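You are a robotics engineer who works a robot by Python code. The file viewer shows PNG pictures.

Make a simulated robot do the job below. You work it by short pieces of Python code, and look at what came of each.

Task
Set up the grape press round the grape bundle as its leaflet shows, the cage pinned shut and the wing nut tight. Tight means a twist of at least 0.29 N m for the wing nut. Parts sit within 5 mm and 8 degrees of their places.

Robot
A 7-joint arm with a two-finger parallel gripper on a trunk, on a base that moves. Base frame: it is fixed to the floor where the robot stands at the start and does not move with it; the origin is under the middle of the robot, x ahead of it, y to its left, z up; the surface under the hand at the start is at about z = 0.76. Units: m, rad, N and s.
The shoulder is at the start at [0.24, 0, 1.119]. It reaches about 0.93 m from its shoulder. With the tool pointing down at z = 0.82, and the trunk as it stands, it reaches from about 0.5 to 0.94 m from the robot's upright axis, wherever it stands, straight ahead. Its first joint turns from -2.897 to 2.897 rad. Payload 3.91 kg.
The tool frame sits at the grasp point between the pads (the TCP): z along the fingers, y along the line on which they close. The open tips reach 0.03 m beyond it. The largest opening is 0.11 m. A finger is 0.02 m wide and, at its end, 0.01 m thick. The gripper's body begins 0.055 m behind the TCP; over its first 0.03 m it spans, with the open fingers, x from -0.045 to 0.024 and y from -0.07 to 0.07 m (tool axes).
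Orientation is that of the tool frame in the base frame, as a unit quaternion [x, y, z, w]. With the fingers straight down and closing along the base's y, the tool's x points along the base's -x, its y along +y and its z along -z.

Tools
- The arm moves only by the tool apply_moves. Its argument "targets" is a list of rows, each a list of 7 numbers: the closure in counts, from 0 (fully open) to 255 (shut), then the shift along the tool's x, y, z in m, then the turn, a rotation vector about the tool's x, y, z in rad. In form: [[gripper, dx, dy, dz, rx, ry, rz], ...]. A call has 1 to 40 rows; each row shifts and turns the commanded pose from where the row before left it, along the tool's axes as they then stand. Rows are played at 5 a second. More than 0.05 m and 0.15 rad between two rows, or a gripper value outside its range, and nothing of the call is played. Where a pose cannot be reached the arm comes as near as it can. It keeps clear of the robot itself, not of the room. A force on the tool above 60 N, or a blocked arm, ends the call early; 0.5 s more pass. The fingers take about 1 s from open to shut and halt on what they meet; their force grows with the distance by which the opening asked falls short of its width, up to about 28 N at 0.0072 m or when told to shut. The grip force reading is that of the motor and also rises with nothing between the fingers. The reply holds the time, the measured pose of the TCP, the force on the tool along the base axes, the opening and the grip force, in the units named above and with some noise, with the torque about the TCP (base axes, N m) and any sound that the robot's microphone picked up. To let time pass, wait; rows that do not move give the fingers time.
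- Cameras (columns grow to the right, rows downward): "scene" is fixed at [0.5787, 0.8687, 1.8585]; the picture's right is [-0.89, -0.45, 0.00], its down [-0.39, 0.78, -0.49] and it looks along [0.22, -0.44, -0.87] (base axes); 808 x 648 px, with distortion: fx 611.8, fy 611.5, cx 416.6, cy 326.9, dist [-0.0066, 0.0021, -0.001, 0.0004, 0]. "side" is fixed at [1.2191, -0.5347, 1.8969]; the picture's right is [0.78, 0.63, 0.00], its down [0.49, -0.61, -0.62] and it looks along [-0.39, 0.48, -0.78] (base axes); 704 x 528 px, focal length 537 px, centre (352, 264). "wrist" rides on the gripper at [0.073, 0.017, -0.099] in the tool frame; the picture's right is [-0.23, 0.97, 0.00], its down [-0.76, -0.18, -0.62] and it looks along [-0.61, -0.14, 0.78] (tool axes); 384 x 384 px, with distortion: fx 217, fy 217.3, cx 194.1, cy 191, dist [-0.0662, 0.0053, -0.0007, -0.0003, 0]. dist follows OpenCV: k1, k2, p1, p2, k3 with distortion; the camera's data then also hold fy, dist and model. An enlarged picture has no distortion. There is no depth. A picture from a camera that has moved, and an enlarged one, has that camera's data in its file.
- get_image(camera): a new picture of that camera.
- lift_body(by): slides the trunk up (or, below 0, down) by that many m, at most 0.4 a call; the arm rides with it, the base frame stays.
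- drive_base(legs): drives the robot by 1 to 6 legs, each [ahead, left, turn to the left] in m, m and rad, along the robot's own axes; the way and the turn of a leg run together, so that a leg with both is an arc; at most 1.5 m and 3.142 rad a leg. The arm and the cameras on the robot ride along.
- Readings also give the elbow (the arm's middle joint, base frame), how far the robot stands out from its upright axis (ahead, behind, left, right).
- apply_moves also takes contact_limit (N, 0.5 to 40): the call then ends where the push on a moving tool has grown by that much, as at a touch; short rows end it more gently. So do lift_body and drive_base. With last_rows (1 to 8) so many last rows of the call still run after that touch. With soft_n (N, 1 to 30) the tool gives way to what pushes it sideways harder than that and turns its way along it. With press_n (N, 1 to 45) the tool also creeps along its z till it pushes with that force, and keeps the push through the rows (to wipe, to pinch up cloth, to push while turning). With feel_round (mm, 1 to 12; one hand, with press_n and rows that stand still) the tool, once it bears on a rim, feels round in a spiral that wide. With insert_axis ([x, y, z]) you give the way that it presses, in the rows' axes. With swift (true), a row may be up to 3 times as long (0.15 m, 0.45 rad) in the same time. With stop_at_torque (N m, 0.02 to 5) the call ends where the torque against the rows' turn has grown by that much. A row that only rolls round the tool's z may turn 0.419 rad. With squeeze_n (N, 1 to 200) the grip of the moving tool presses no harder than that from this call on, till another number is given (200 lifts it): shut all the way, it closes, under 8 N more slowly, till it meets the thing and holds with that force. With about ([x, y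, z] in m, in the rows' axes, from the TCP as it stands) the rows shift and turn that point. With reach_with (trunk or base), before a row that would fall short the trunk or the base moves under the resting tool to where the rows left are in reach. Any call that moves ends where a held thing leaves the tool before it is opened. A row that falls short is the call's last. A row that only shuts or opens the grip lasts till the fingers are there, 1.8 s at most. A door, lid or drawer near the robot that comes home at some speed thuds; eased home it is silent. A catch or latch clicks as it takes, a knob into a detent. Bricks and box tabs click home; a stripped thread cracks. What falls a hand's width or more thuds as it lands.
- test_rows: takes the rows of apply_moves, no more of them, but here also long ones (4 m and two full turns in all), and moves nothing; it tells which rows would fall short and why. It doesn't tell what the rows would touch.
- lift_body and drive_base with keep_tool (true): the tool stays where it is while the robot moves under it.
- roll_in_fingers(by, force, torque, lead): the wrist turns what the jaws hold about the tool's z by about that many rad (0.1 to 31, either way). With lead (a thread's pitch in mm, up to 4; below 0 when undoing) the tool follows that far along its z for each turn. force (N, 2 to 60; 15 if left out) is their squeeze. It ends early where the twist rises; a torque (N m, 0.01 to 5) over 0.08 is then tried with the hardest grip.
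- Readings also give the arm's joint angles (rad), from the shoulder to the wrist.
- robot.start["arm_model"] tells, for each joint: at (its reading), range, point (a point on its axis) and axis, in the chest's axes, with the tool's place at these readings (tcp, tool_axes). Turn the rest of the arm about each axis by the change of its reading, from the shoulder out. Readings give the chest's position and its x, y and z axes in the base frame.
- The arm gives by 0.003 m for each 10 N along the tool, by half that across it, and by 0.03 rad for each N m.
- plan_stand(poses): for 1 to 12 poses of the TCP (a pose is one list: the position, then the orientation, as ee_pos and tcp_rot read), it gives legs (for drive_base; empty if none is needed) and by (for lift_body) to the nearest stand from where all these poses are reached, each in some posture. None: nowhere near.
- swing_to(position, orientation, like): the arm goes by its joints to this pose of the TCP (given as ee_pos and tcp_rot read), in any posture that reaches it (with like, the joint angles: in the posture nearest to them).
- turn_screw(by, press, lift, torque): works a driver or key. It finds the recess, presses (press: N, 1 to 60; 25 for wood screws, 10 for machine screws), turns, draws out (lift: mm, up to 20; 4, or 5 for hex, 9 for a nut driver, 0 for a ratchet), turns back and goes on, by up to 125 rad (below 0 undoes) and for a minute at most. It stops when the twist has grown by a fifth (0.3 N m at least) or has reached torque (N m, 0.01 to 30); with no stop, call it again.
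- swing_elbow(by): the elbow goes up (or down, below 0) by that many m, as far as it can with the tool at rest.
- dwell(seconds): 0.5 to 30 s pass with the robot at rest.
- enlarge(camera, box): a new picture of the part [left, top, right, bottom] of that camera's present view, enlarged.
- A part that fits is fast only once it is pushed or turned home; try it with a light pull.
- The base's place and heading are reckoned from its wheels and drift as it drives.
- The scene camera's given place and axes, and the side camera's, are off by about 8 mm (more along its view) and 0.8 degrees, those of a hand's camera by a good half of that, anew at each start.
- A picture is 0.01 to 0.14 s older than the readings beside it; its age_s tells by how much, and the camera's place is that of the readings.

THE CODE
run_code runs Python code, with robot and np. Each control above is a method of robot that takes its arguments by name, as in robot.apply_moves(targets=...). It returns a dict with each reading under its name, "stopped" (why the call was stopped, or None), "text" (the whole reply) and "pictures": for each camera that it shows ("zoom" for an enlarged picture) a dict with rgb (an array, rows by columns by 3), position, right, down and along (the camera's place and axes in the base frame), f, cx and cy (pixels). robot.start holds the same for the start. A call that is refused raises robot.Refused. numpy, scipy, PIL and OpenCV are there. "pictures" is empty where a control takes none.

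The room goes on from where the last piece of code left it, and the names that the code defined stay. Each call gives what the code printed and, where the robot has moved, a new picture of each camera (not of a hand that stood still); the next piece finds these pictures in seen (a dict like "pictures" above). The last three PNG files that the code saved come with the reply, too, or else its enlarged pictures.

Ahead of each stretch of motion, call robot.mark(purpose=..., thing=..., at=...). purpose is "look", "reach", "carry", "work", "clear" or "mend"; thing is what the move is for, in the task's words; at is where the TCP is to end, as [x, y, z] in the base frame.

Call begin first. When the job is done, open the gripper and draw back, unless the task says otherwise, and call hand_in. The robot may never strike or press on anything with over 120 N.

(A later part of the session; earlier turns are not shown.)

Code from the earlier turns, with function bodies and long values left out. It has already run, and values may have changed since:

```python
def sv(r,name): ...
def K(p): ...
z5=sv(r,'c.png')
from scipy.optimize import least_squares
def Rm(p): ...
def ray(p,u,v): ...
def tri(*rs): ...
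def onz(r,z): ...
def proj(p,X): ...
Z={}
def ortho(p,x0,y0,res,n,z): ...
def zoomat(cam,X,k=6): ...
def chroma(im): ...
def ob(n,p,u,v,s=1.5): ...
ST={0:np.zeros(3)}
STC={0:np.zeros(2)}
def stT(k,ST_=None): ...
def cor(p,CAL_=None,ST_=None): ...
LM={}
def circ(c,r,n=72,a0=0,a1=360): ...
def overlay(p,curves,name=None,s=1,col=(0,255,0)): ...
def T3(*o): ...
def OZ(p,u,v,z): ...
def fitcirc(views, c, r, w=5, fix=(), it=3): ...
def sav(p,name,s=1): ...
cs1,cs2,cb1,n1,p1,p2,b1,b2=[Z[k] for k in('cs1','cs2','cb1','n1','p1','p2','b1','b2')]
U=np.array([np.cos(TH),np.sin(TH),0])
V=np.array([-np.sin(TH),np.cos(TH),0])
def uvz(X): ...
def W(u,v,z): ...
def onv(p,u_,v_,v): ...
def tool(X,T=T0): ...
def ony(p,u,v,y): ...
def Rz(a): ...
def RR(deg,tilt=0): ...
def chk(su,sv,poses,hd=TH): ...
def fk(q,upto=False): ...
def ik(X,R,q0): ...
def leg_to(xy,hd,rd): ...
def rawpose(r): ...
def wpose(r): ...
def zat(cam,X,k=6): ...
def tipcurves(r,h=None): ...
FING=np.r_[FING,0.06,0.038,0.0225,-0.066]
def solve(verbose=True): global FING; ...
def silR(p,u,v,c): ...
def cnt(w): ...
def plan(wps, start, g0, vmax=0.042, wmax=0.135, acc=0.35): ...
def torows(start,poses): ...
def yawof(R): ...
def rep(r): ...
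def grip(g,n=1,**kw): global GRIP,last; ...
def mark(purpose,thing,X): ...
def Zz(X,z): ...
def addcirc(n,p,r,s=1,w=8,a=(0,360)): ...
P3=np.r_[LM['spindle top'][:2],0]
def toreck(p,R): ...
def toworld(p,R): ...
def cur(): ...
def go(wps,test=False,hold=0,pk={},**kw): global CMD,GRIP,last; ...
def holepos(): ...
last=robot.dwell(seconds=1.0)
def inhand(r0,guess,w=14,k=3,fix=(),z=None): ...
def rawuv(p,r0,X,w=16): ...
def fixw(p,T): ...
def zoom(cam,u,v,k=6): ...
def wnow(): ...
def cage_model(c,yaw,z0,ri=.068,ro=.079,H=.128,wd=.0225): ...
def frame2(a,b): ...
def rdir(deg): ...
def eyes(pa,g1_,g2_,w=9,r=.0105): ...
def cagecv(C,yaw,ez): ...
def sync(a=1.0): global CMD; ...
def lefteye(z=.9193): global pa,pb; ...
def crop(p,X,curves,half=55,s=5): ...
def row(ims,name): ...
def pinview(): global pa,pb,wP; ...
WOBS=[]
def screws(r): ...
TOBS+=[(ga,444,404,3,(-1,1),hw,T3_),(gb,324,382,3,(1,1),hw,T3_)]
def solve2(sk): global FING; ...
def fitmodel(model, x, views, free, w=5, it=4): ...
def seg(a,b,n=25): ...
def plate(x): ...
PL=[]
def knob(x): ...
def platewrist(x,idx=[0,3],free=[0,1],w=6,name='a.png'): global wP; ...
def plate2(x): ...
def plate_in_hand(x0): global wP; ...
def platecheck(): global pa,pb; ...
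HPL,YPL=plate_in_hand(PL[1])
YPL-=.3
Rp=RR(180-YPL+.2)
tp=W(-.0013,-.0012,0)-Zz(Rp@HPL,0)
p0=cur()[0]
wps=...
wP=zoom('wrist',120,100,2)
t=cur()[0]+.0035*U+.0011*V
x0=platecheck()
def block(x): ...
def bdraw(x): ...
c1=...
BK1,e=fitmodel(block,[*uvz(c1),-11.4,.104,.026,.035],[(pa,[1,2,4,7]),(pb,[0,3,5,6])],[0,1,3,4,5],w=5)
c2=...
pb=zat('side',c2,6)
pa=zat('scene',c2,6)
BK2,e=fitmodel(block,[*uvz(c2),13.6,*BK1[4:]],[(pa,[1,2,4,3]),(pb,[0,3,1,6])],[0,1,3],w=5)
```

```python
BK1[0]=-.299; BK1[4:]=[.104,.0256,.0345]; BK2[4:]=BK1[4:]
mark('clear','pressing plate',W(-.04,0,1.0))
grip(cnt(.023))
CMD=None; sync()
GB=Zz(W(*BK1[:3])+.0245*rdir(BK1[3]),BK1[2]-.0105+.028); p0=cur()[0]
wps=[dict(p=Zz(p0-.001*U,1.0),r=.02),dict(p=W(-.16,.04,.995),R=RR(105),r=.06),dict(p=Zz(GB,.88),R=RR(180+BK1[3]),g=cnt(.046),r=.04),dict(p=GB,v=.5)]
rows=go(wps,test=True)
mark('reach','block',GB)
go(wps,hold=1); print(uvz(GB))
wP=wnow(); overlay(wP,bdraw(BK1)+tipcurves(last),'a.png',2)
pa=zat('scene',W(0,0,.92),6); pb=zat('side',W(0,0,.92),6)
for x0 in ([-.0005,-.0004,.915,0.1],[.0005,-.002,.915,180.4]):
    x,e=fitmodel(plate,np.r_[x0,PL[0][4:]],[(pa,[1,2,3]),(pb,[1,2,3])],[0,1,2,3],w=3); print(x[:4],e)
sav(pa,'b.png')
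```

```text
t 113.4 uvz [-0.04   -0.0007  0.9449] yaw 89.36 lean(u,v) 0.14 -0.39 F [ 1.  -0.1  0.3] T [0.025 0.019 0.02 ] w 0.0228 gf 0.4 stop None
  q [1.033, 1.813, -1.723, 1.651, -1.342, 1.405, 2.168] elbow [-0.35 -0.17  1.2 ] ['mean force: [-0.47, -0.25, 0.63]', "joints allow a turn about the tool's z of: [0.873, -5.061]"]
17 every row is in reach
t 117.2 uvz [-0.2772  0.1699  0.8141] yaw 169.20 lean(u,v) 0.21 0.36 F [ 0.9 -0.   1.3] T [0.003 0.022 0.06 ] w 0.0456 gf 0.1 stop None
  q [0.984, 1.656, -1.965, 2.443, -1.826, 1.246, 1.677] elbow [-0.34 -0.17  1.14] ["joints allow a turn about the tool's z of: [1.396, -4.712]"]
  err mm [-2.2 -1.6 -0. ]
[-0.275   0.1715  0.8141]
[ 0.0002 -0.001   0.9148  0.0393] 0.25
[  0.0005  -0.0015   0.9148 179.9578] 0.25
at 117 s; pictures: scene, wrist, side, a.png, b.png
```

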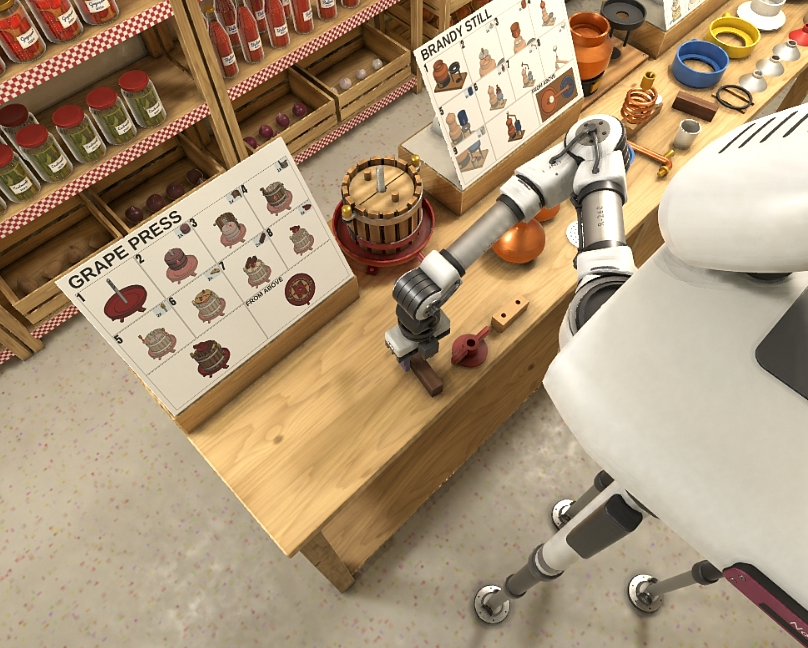

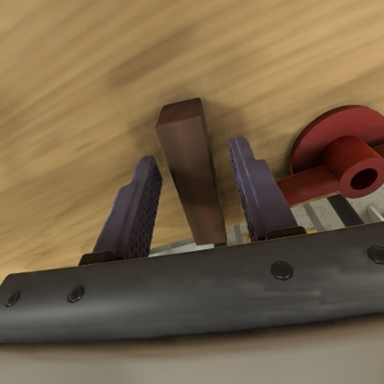

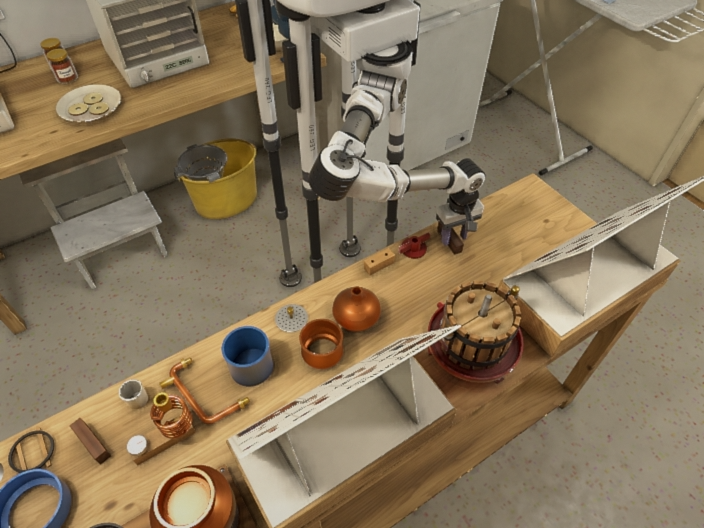

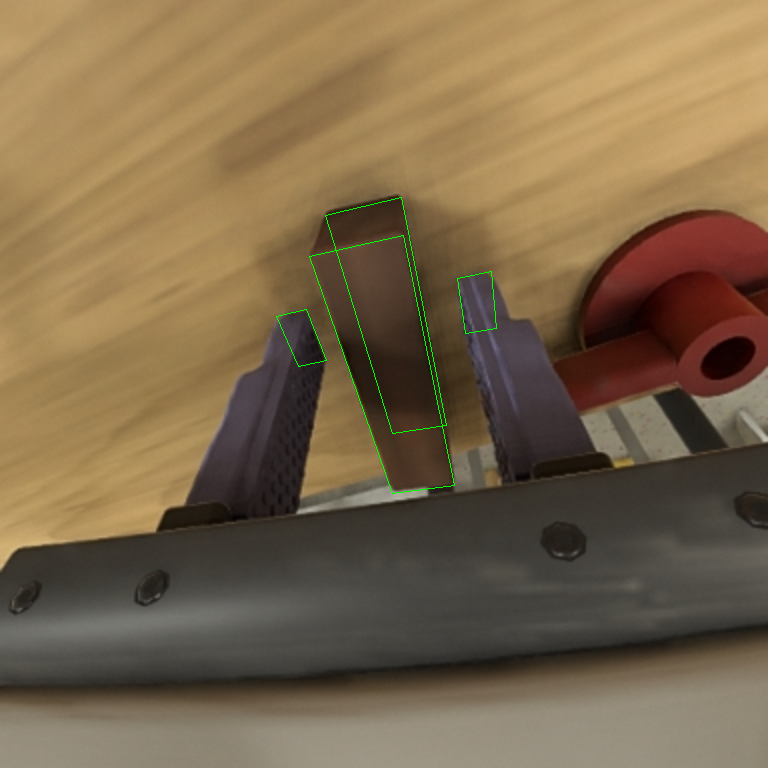

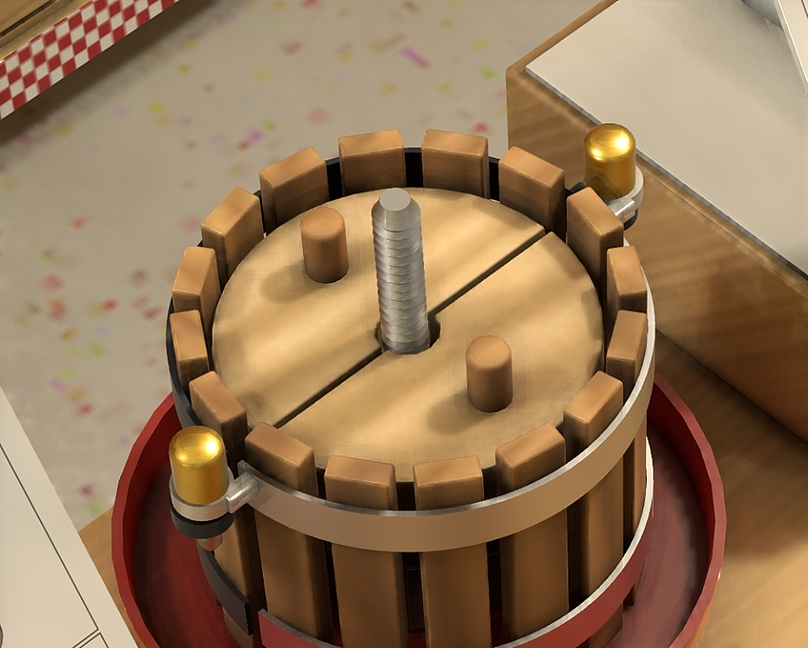

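```python
grip(255)
def block_in_hand(x0,name='a.png'):
    global wP
    wP=zat('wrist',W(*x0[:3])+.025*wpose(last)[1][:,0],2)
    x,e=fitmodel(block,x0,[(wP,IDX)],[0,1,3],w=8); overlay(wP,bdraw(x),name,2)
    p,R=wpose(last); H=R.T@(W(*x[:3])-p); print(x[:4],e,'in tool',H,'yaw',x[3]-yawof(R)); return H,x[3]-yawof(R)
IDX=[0,1,6]
HBK,YBK=block_in_hand(BK1)
HBK[1]=np.clip(HBK[1],-.0007,.0007)
Rp=RR(180); tp=W(-.0003,.0238,0)-Zz(Rp@HBK,0); print(uvz(tp))
sync(.5); p0=cur()[0]
wps=[dict(p=Zz(p0,.90),r=.05),dict(p=W(-.14,.05,1.022),R=Rp,r=.07),dict(p=Zz(tp+.003*V,1.024),r=.015),dict(p=Zz(tp+.001*V,.993),v=.4)]
mark('carry','block',Zz(tp,.967))
go(wps,hold=1)
def blockcheck():
    global pa,pb
    p,R=wpose(last); C=p+R@HBK; x0=np.r_[uvz(C),(yawof(R)+90)%180-90,BK1[4:]]; print('model',x0[:4])
    pa=zat('scene',C,6); pb=zat('side',C,6); overlay(pa,bdraw(x0),'b.png'); overlay(pb,bdraw(x0),'c.png')
    return x0
x0=blockcheck()
```

```text
t 118.0 uvz [-0.2767  0.1701  0.8143] yaw 169.20 lean(u,v) 0.21 0.36 F [ 0.4 -0.1  0.4] T [-0.013  0.006  0.   ] w 0.0252 gf 28.0 stop None
  q [0.984, 1.658, -1.965, 2.443, -1.826, 1.246, 1.677] elbow [-0.34 -0.17  1.14] ['mean force: [-0.03, -0.19, -0.08]', "joints allow a turn about the tool's z of: [1.396, -4.712]"]
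[ -0.2979   0.1755   0.7966 -12.4285] 1.46 in tool [-0.0219 -0.0013  0.0176] yaw -181.62855531734618
[0.0216 0.0231 0.    ]
t 121.5 uvz [0.0204 0.0254 0.9913] yaw -179.67 lean(u,v) -0.04 0.23 F [-0.2  0.7 -0.8] T [-0.022 -0.028  0.01 ] w 0.0252 gf 28.1 stop None
  q [0.852, 1.777, -1.618, 1.377, -1.356, 1.566, 0.522] elbow [-0.31 -0.13  1.19] ["joints allow a turn about the tool's z of: [2.618, -3.491]"]
  err mm [-1.2  1.3 -1.7]
model [-0.0015  0.026   0.9737  0.3306]
at 121 s; pictures: scene, wrist, side, a.png, b.png, c.png
```

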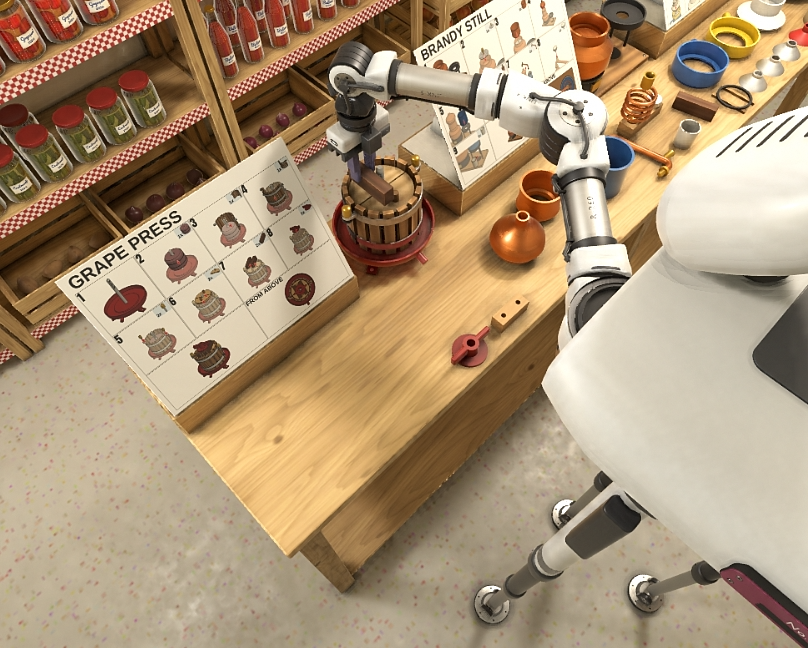

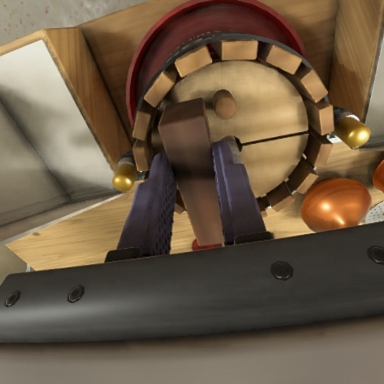

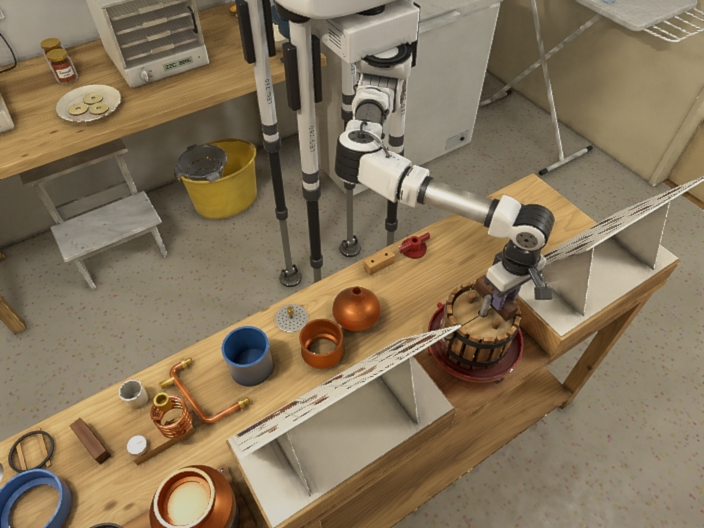

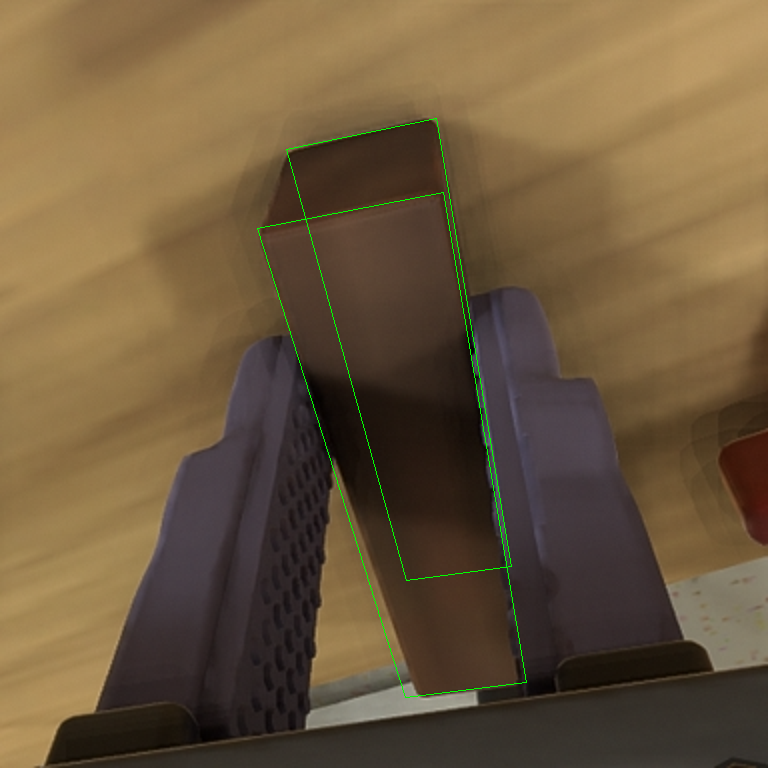

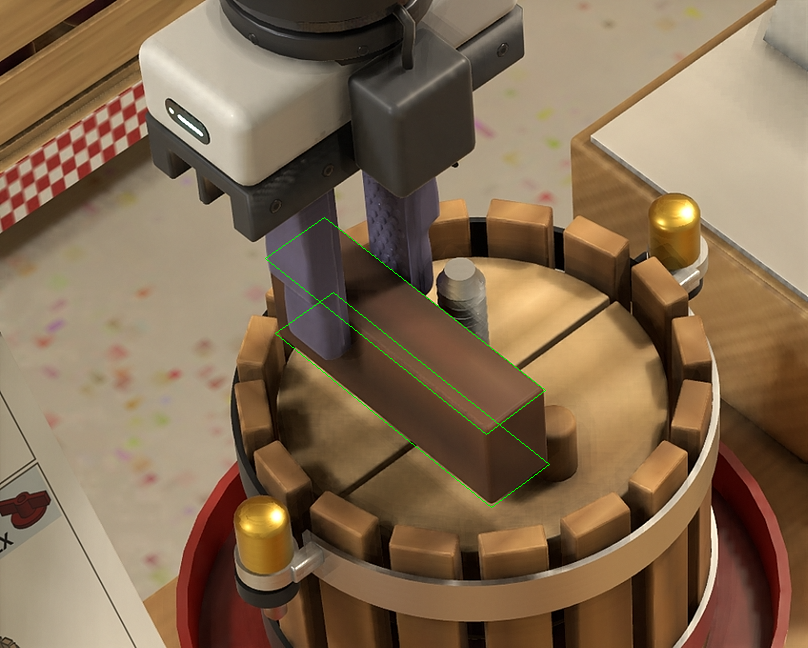

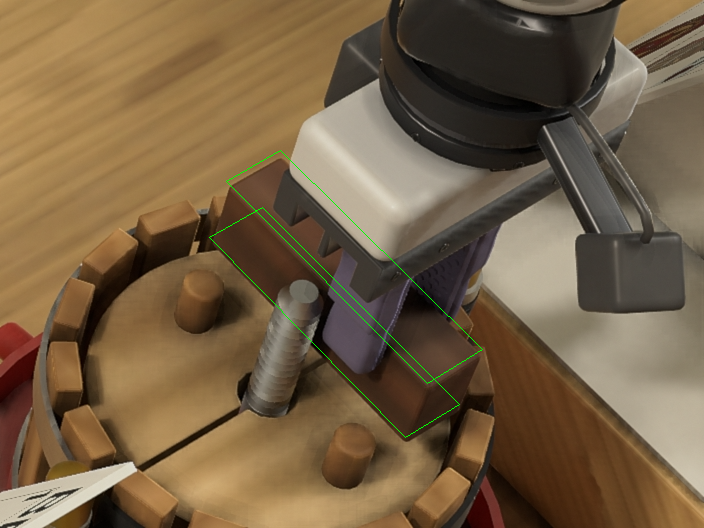

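```python
t=cur()[0]+.0008*U-.0018*V
go([dict(p=Zz(t,.989),r=.001),dict(p=Zz(t,.9645))],contact_limit=4)
x0=blockcheck()
```

```text
t 123.2 uvz [0.021  0.0225 0.9689] yaw -179.67 lean(u,v) 0.08 0.24 F [-0.2 -0.5  0.3] T [-0.003 -0.054  0.   ] w 0.0252 gf 28.4 stop stopped in row 3: the force on the tool changed by as much as was asked; the commanded pose now lies on the row's line, as far along as the tool got
  q [0.855, 1.749, -1.641, 1.386, -1.379, 1.534, 0.522] elbow [-0.31 -0.14  1.18] ["joints allow a turn about the tool's z of: [2.618, -3.491]", "stopped in row 3: the force on the tool changed by as much as was asked; the commanded pose now lies on the row's line, as far along as the tool got"]
  err mm [-1.4  0.2  4.4]
model [-0.0009  0.0232  0.9512  0.3304]
at 123 s; pictures: scene, wrist, side, b.png, c.png
```

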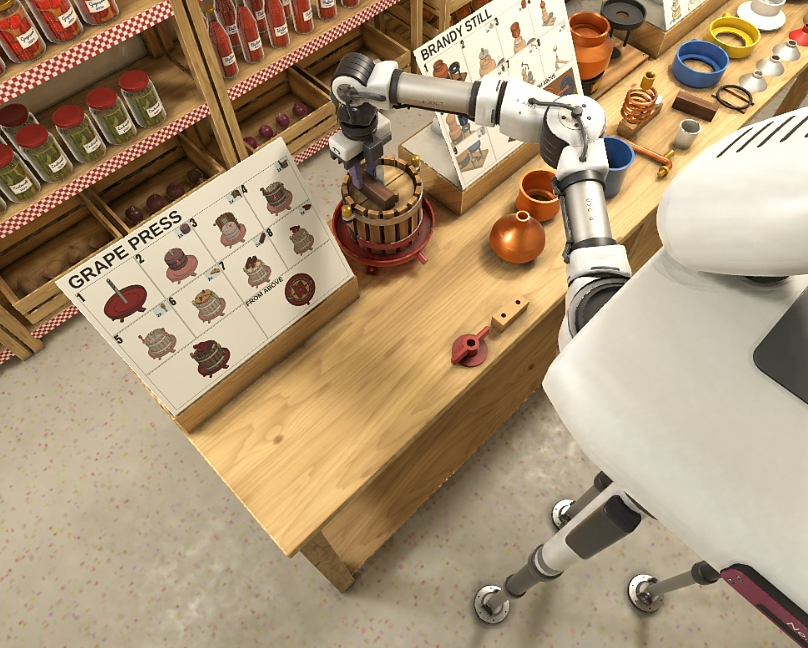

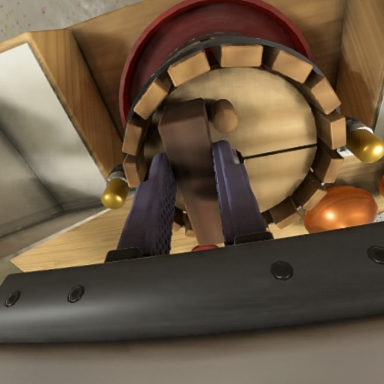

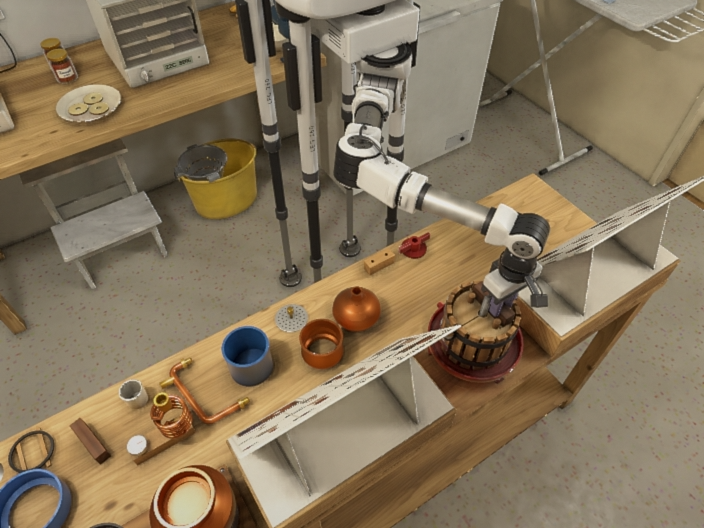

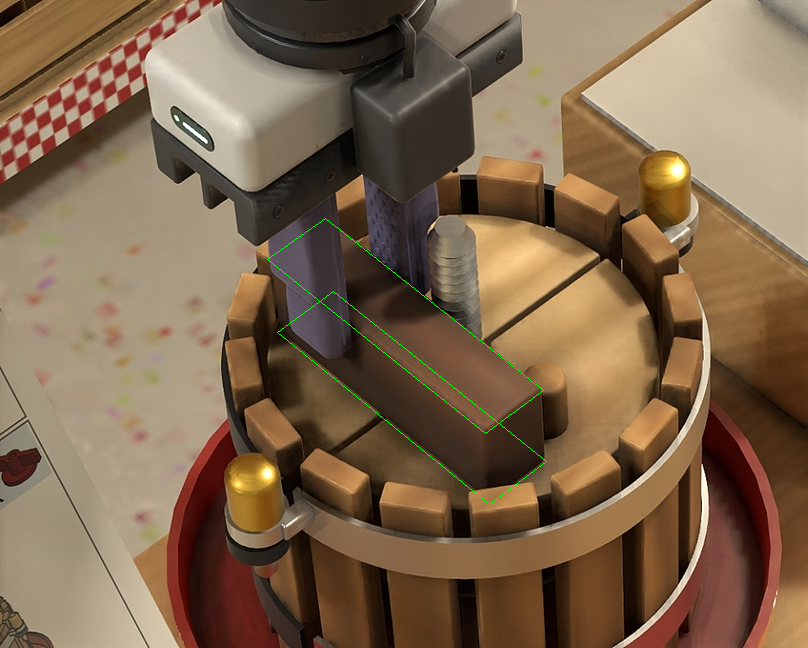

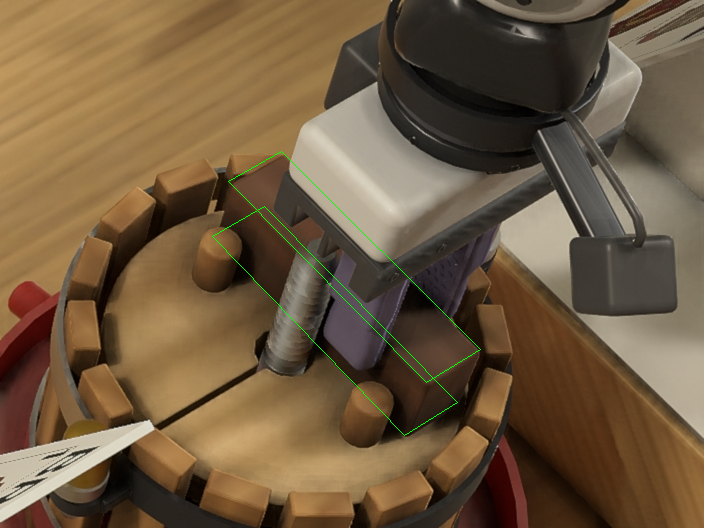

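```python
mark('clear','block',W(.021,.023,1.03))
grip(cnt(.033))
CMD=None; sync()
GB2=Zz(W(*BK2[:3])-.0235*rdir(BK2[3]),.7966-.0105+.028); print(uvz(GB2))
DV=-.385; p0=cur()[0]
wps=[dict(p=Zz(p0,1.035),r=.025),dict(p=W(-.2,-.02,1.035),r=.1),dict(p=Zz(GB2-DV*V,1.0),R=RR(180+BK2[3]),g=cnt(.046))]
rows=go(wps,test=True)
mark('reach','second block',GB2)
go(wps)
xy=np.array([*last['robot x, y, heading'][:2],0])+DV*V
lg=leg_to(xy,last['robot x, y, heading'][2],last); print(lg)
last=robot.drive_base(legs=[lg]); print(last['text'])
```

```text
t 124.0 uvz [0.021  0.0225 0.9689] yaw -179.67 lean(u,v) 0.08 0.24 F [-0.5  0.7  0. ] T [-0.003  0.041  0.01 ] w 0.0331 gf 0.2 stop None
  q [0.855, 1.749, -1.641, 1.386, -1.379, 1.534, 0.522] elbow [-0.31 -0.14  1.18] ['mean force: [0.19, -0.21, 0.09]', "joints allow a turn about the tool's z of: [2.618, -3.491]"]
[-0.2801 -0.8387  0.8141]
20 every row is in reach
t 128.9 uvz [-0.2809 -0.4513  1.0013] yaw -165.97 lean(u,v) -0.22 -0.06 F [0.8 0.4 0.1] T [-0.028 -0.009 -0.01 ] w 0.0462 gf 0.2 stop None
  q [1.696, 1.705, -1.522, 1.166, -1.468, 1.672, -0.759] elbow [-0.58 -0.25  1.17] ["joints allow a turn about the tool's z of: [3.665, -2.094]"]
  err mm [-0.8  2.4  1.3]
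[-0.002560201817823277, -0.3849914873950488, 0.0]
time_s: 132.3
ee_pos: [0.4929, -0.5669, 1.0009]
tcp_rot: [0.999, -0.042, -0.002, -0.001]
wrist_force: [0.5, 0.0, 0.3]
wrist_torque: [-0.01, 0.0, 0.0]
gripper_width: 0.0462
grasp_force: 0.1
joint angles: [1.696, 1.705, -1.522, 1.166, -1.468, 1.672, -0.759]
elbow: [0.2827, -0.2789, 1.1723]
trunk travel left (down, up): [-0.633, 0.049]
robot x, y, heading: [0.1733, 0.1336, -0.321]
stands out: [0.624, 0.34, 0.34, 0.627]
chest position: [0.3088, 0.0917, 1.1188]
chest axes: [[0.9489, -0.3157, 0.0001], [0.3157, 0.9489, 0.0006], [-0.0002, -0.0006, 1.0]]
at 132 s; pictures: scene, wrist, side
```

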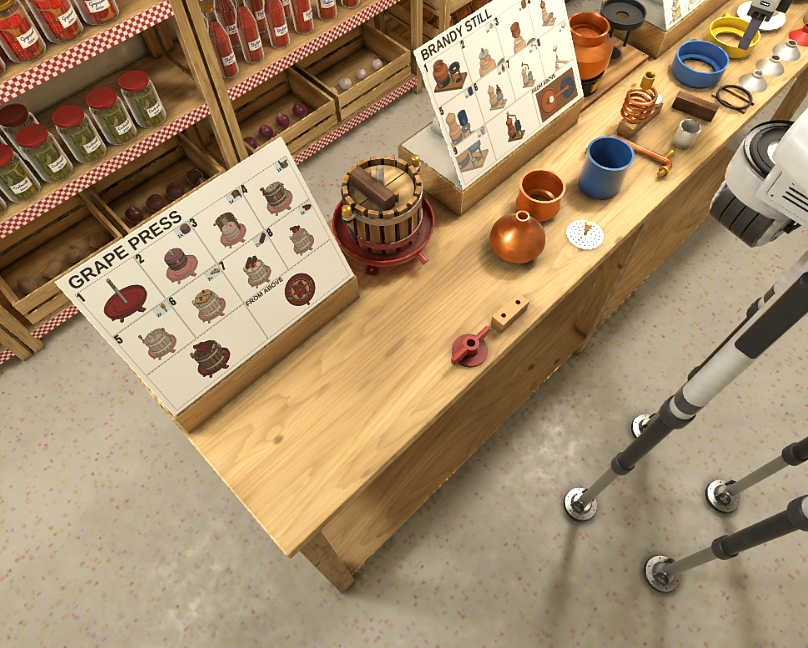

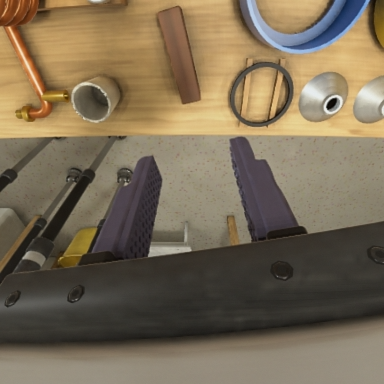

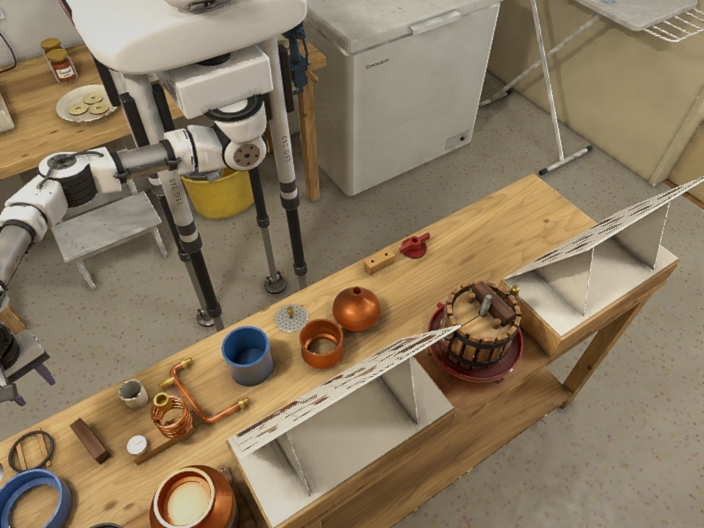

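```python
A1,t1_=stT(1); STAND=2; STC[2]=np.array(last['ee_pos'][:2]); c=np.r_[STC[2],0]
ST[2]=np.r_[(A1@c+t1_-c)[:2],ST[1][2]]; CMD=None; sync()
BK2[2]=.7958
wP=zoom('wrist',150,80,2.4)
x,e=fitmodel(block,BK2,[(wP,[0,1,2,3])],[0,1,3],w=16,it=5); print(x[:4],e,BK2[:4])
cupv=[(Z['s2'],0,360),(z5,0,360)]; cx,e=fitcirc(cupv,LM['cup'],.0225,w=3); print(uvz(cx[:3]),cx[3],e)
cw,e=fitcirc([(wP,0,360)],cx[:3]+(W(*x[:3])-W(*BK2[:3])),cx[3],w=4,fix=(2,3)); print(uvz(cw[:3]),e)
overlay(wP,bdraw(x)+[circ(cw[:3],cx[3])],'a.png',2)
gb=zat('side',wpose(last)[0],6); overlay(gb,tipcurves(last)+screws(last),'b.png')
pa=zat('scene',W(0,0,.93),6); pb=zat('side',W(0,0,.93),6)
B1f,e=fitmodel(block,[-.0009,.0232,.9493,.3,*BK1[4:]],[(pa,[0,1,2,3]),(pb,[0,1,2,3])],[0,1,2,3],w=4); print(B1f,e)
row([crop(pa,W(0,0,.93),bdraw(B1f),250,1),crop(pb,W(0,0,.93),bdraw(B1f),250,1)],'c.png')
```

```text
[-0.2575 -0.8291  0.7958 14.0278] 0.48 [-0.2573 -0.833   0.7958 14.1695]
[-0.3021 -0.7186  0.8158] 0.021884890120826152 0.23
[-0.3028 -0.7137  0.8158] 0.25
[0.0003 0.0228 0.9512 0.1911 0.104  0.0256 0.0345] 0.53
at 132 s; pictures: a.png, b.png, c.png
```

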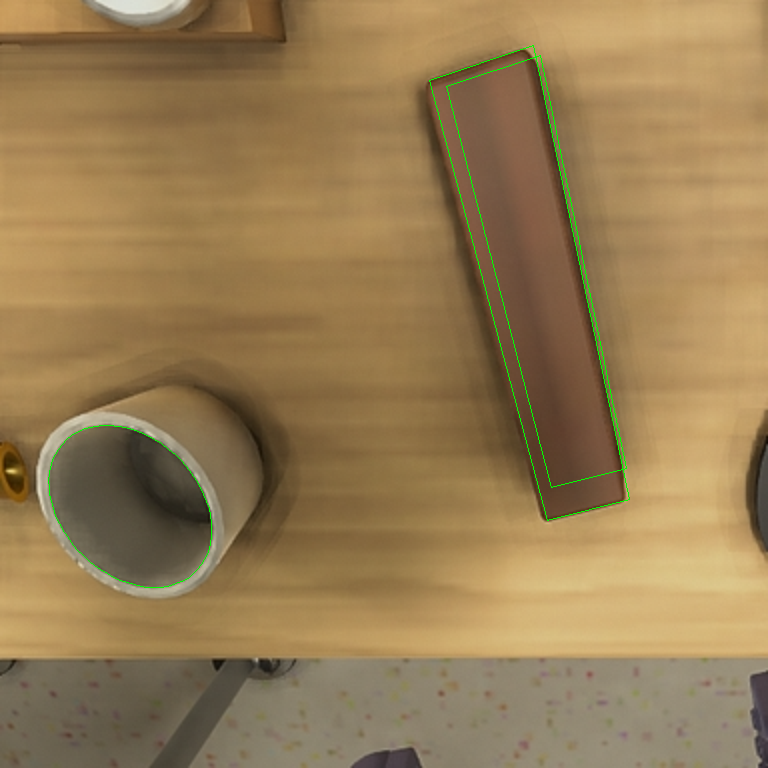

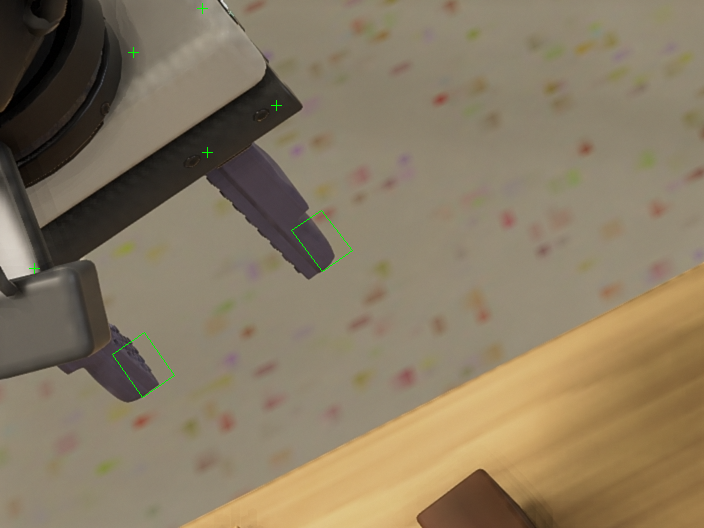

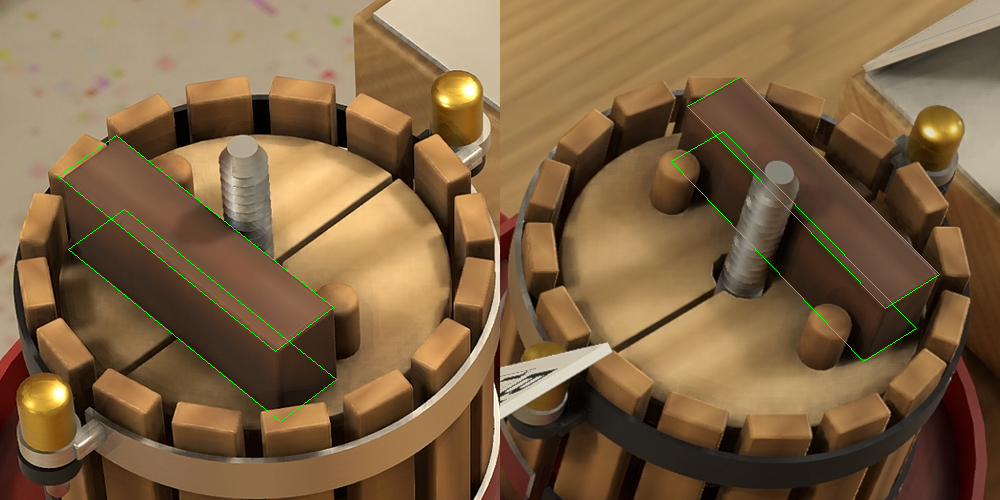

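```python
T4=rawpose(last)
TOBS+=[(gb,260,116,2,(1,-1),'a',T4),(gb,192,161,2,(1,-1),'b',T4)]
WOBS.append((wP,cx[:3].copy(),*proj(cor(wP),cw[:3])[0],1.5))
ST[2]=ST[2]+np.r_[(-.005*V+.0005*U)[:2],0]
def regstand(k,prior_h):
    def f(s):
        S=dict(ST); S[k]=s; r=[]
        for p,X,u,v,sg in WOBS:
            if p['stand']==k: r+=list((proj(cor(p,None,S),X)[0]-[u,v])/sg)
        for p,u,v,sg,(sx,sy),h,T in TOBS:
            if len(T)>2 and T[2]==k:
                F=FING; x_=np.array([sx*F[5],sy*F[3 if h=='a' else 4],F[6]]) if isinstance(h,str) else np.array([sx*F[1],sy*(h+F[2]),F[0]])
                A,t=stT(k,S); r+=list((proj(cor(p,None,S),A@(T[0]+T[1]@x_)+t)[0]-[u,v])/sg)
        return np.r_[r,(s[2]-prior_h)/.006]
    s=least_squares(f,ST[k],x_scale=.01); ST[k]=s.x; print(s.x,s.fun.round(1))
regstand(2,ST[1][2])
print(uvz(wpose(last)[0]))
GB2=Zz(W(*BK2[:3])-.0235*rdir(BK2[3]),.7960-.0105+.028)
go([dict(p=Zz(GB2,.88),R=RR(180+BK2[3]),r=.03),dict(p=GB2,v=.5)],hold=1); print(uvz(GB2))
IDX=[0,1,2]; block_in_hand(BK2)
```

```text
[ 0.0015  0.0021 -0.    ] [ 0.4 -0.   0.2 -0.4 -0.4  0.4  0.1]
[-0.2909 -0.8483  1.0009]
t 134.9 uvz [-0.2796 -0.8397  0.8143] yaw -165.70 lean(u,v) 0.03 -0.11 F [-0.3  0.1  0.3] T [0.035 0.022 0.02 ] w 0.0462 gf 0.0 stop None
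  q [1.682, 1.466, -1.693, 1.182, -1.625, 1.415, -0.745] elbow [-0.58 -0.64  1.08] ["joints allow a turn about the tool's z of: [3.665, -2.269]"]
  err mm [ 0.5 -1.   0.8]
[-0.2801 -0.8387  0.8135]
[-0.2562 -0.8327  0.7958 14.2498] 0.98 in tool [ 0.0244 -0.001   0.0185] yaw 179.94932187834175
at 135 s; pictures: scene, wrist, side, a.png
```

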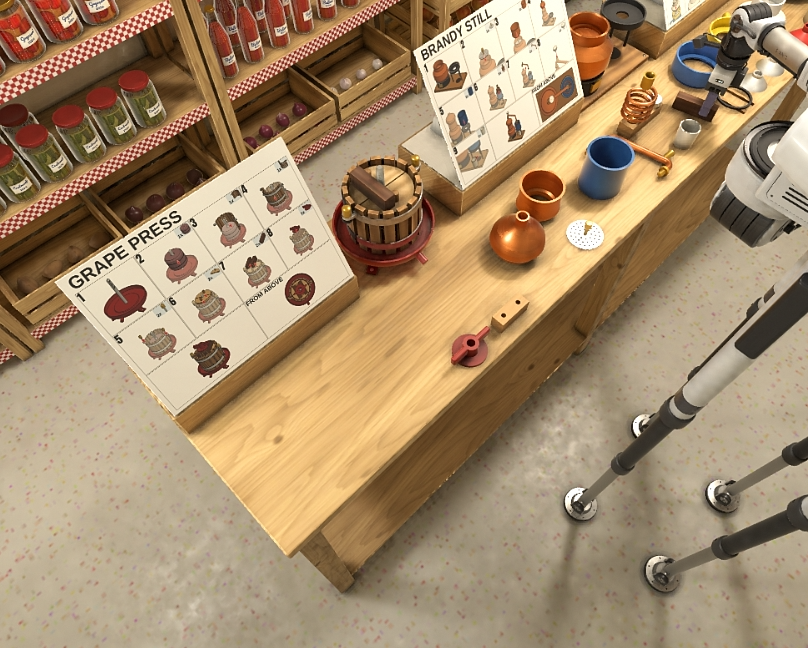

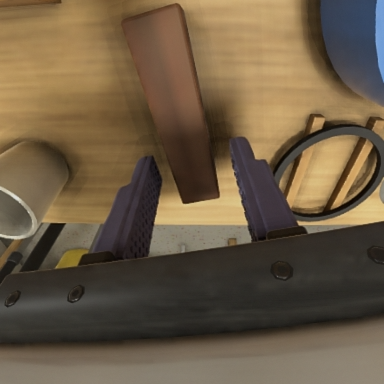

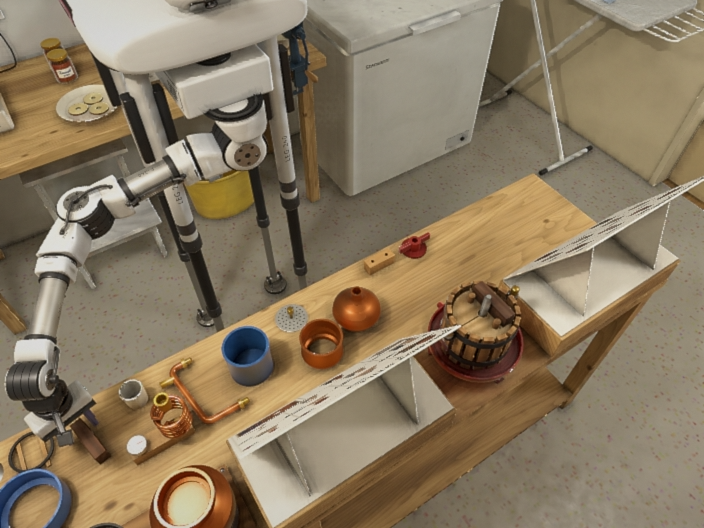

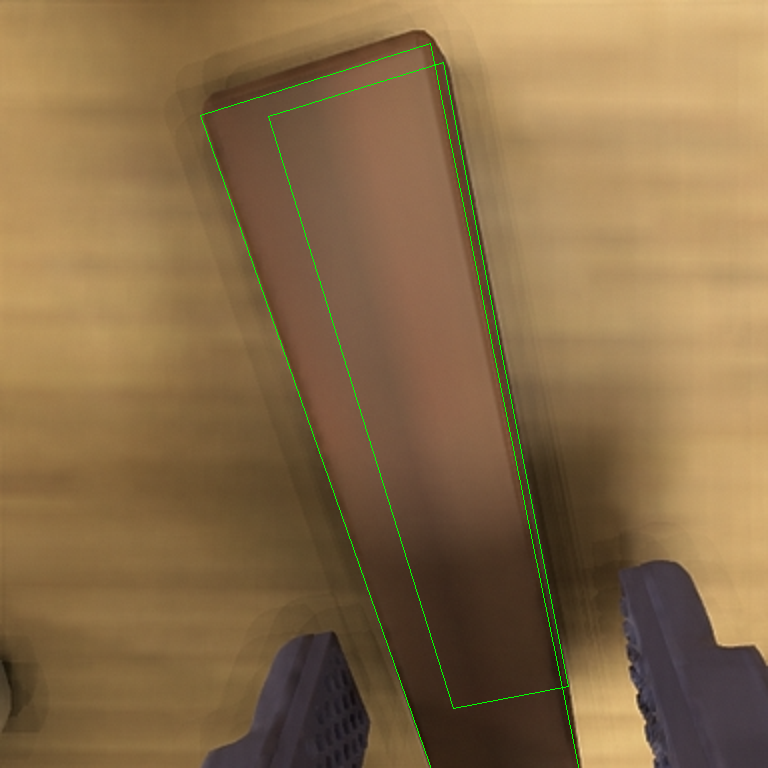

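```python
grip(255)
HBK=np.array([.025,-.0004,.0183])
Rp=RR(180); tp=W(0,-.0242,0)-Zz(Rp@HBK,0); print(uvz(tp))
sync(.5); p0=cur()[0]
wps=[dict(p=Zz(p0,1.0),r=.07),dict(p=W(-.24,-.08,1.045),R=Rp,r=.13),dict(p=Zz(tp,1.042),v=.8)]
rows=go(wps,test=True)
mark('carry','second block',Zz(tp,.968))
go(wps,hold=1)
x0=blockcheck()
ga=zat('scene',wpose(last)[0],6); overlay(ga,tipcurves(last)+screws(last)+bdraw(x0),'b.png')
wP=zoom('wrist',150,110,2); overlay(wP,[circ(Zz(P3,.9785),.005),circ(W(.0405,-.001,.9367),.007)]+bdraw(B1f)+bdraw(x0),'a.png',2)
```

```text
t 135.9 uvz [-0.2797 -0.8397  0.8143] yaw -165.70 lean(u,v) 0.03 -0.11 F [-0.4 -0.4 -0.4] T [0.006 0.013 0.   ] w 0.025 gf 27.8 stop None
  q [1.682, 1.466, -1.693, 1.182, -1.625, 1.415, -0.745] elbow [-0.58 -0.64  1.08] ['mean force: [-0.13, -0.15, 0.25]', "joints allow a turn about the tool's z of: [3.665, -2.269]"]
[-0.025  -0.0246  0.    ]
31 every row is in reach
t 142.5 uvz [-0.0236 -0.0252  1.0427] yaw -179.97 lean(u,v) -0.13 0.09 F [-0.2 -0.5 -0.5] T [-0.012  0.038  0.   ] w 0.025 gf 28.2 stop None
  q [0.222, 1.834, -1.571, 1.286, -1.314, 1.644, 1.07] elbow [-0.22 -0.33  1.21] ["joints allow a turn about the tool's z of: [2.094, -4.014]"]
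  err mm [ 1.4 -0.6  0.7]
model [ 0.0014 -0.0247  1.0243  0.0275]
at 143 s; pictures: scene, wrist, side, c.png, b.png, a.png
```

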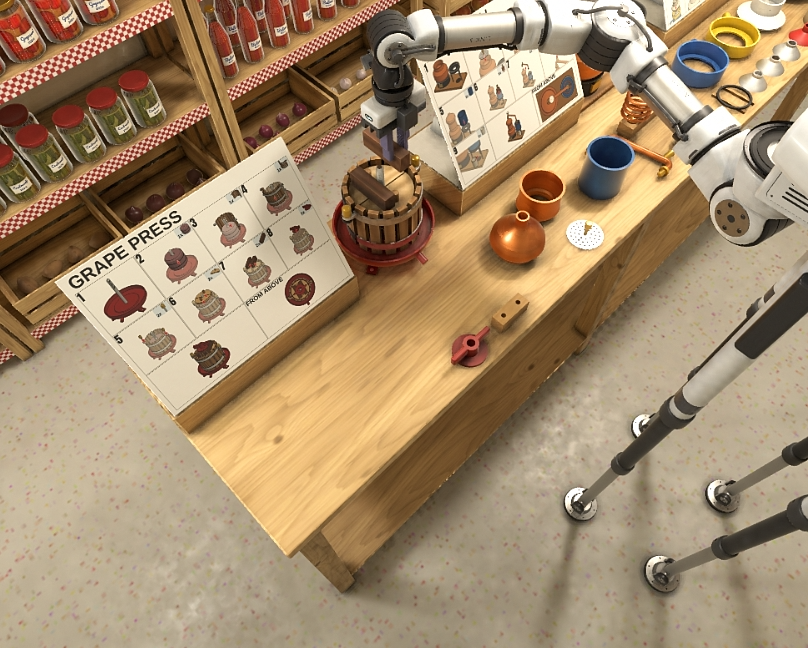

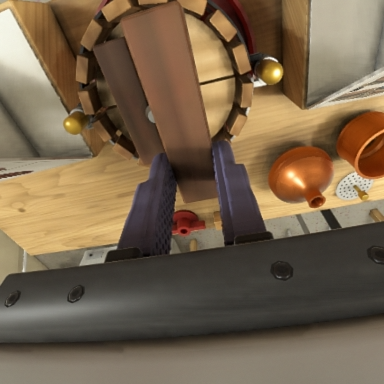

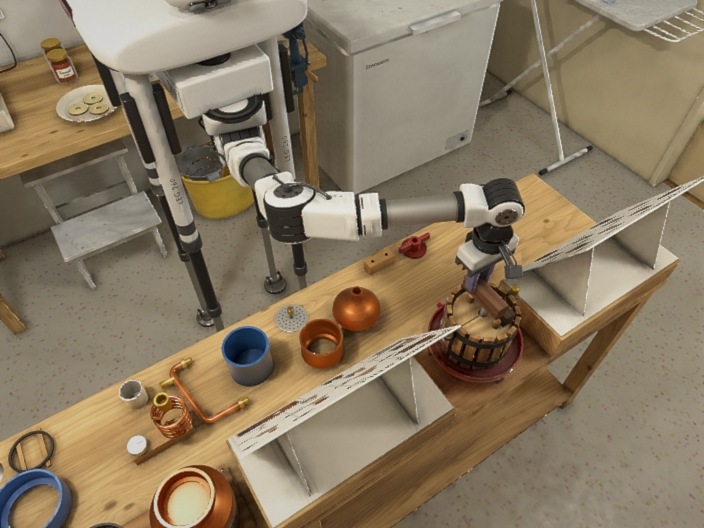

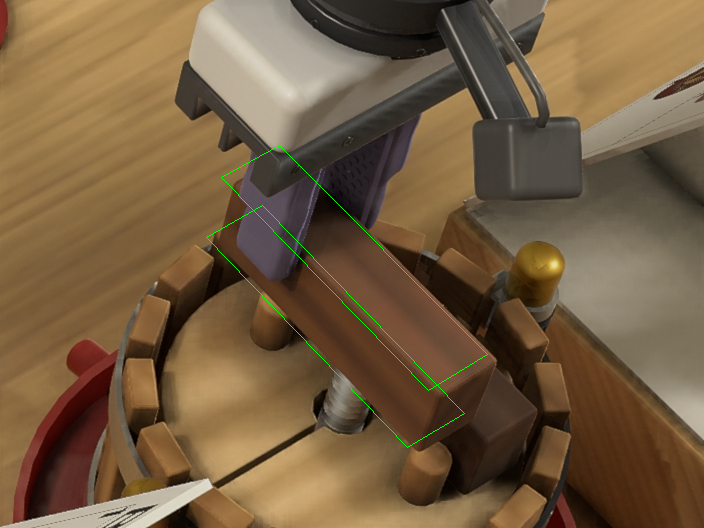

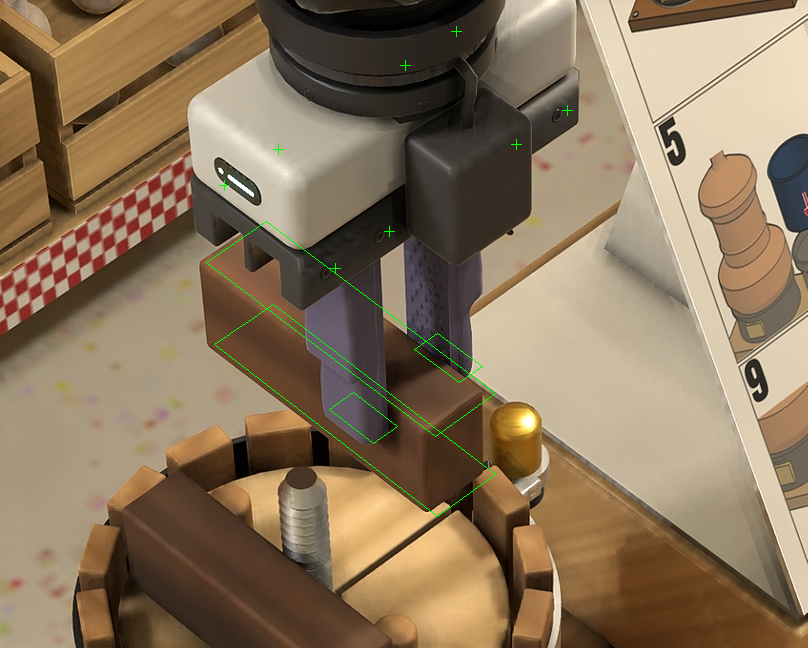

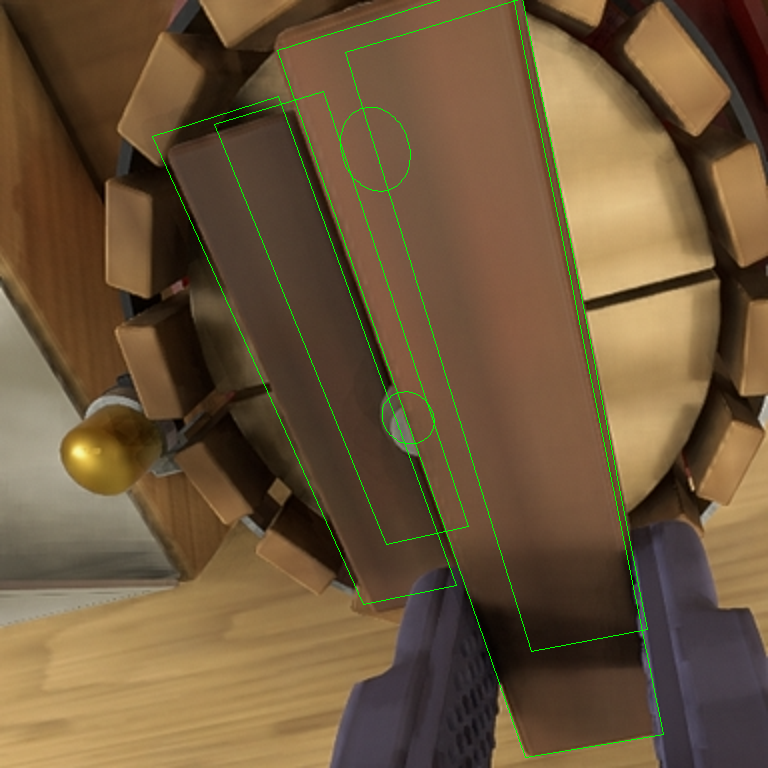

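```python
T5=rawpose(last)
TOBS+=[(ga,326,273,1,(-1,-1),'a',T5),(ga,380,237,1,(-1,-1),'b',T5),(ga,558,116,1,(-1,1),'a',T5),(pb,297,170,1.5,(1,1),'a',T5),(pb,349,142,1.2,(1,1),'b',T5)]
for i,o in enumerate(TOBS):
    if o[6] is T4: TOBS[i]=(*o[:3],8,*o[4:])
WOBS[-1]=(*WOBS[-1][:4],5)
regstand(2,ST[1][2])
x0=blockcheck()
x,e=fitmodel(block,x0,[(pa,[4,7,2,3]),(pb,[0,2,5,6])],[0,1,2,3],w=5); print(x,e)
overlay(pa,bdraw(x),'b.png'); overlay(pb,bdraw(x),'c.png')
p,R=wpose(last); print(uvz(p),R.T@(W(*x[:3])-p))
```

```text
[0.0043 0.0038 0.0009] [ 1.2  0.7  1.4  0.1  1.2  0.3 -0.4 -2.2 -0.8 -2.9 -0.4 -3.8 -0.  -4.9 -0.9 -6.5  0.3]
model [ 0.0028 -0.022   1.0243  0.082 ]
[ 0.0049 -0.023   1.024   0.27    0.104   0.0256  0.0345] 0.54
[-0.0222 -0.0224  1.0427] [0.0271 0.0007 0.0187]
at 143 s; pictures: b.png, c.png
```

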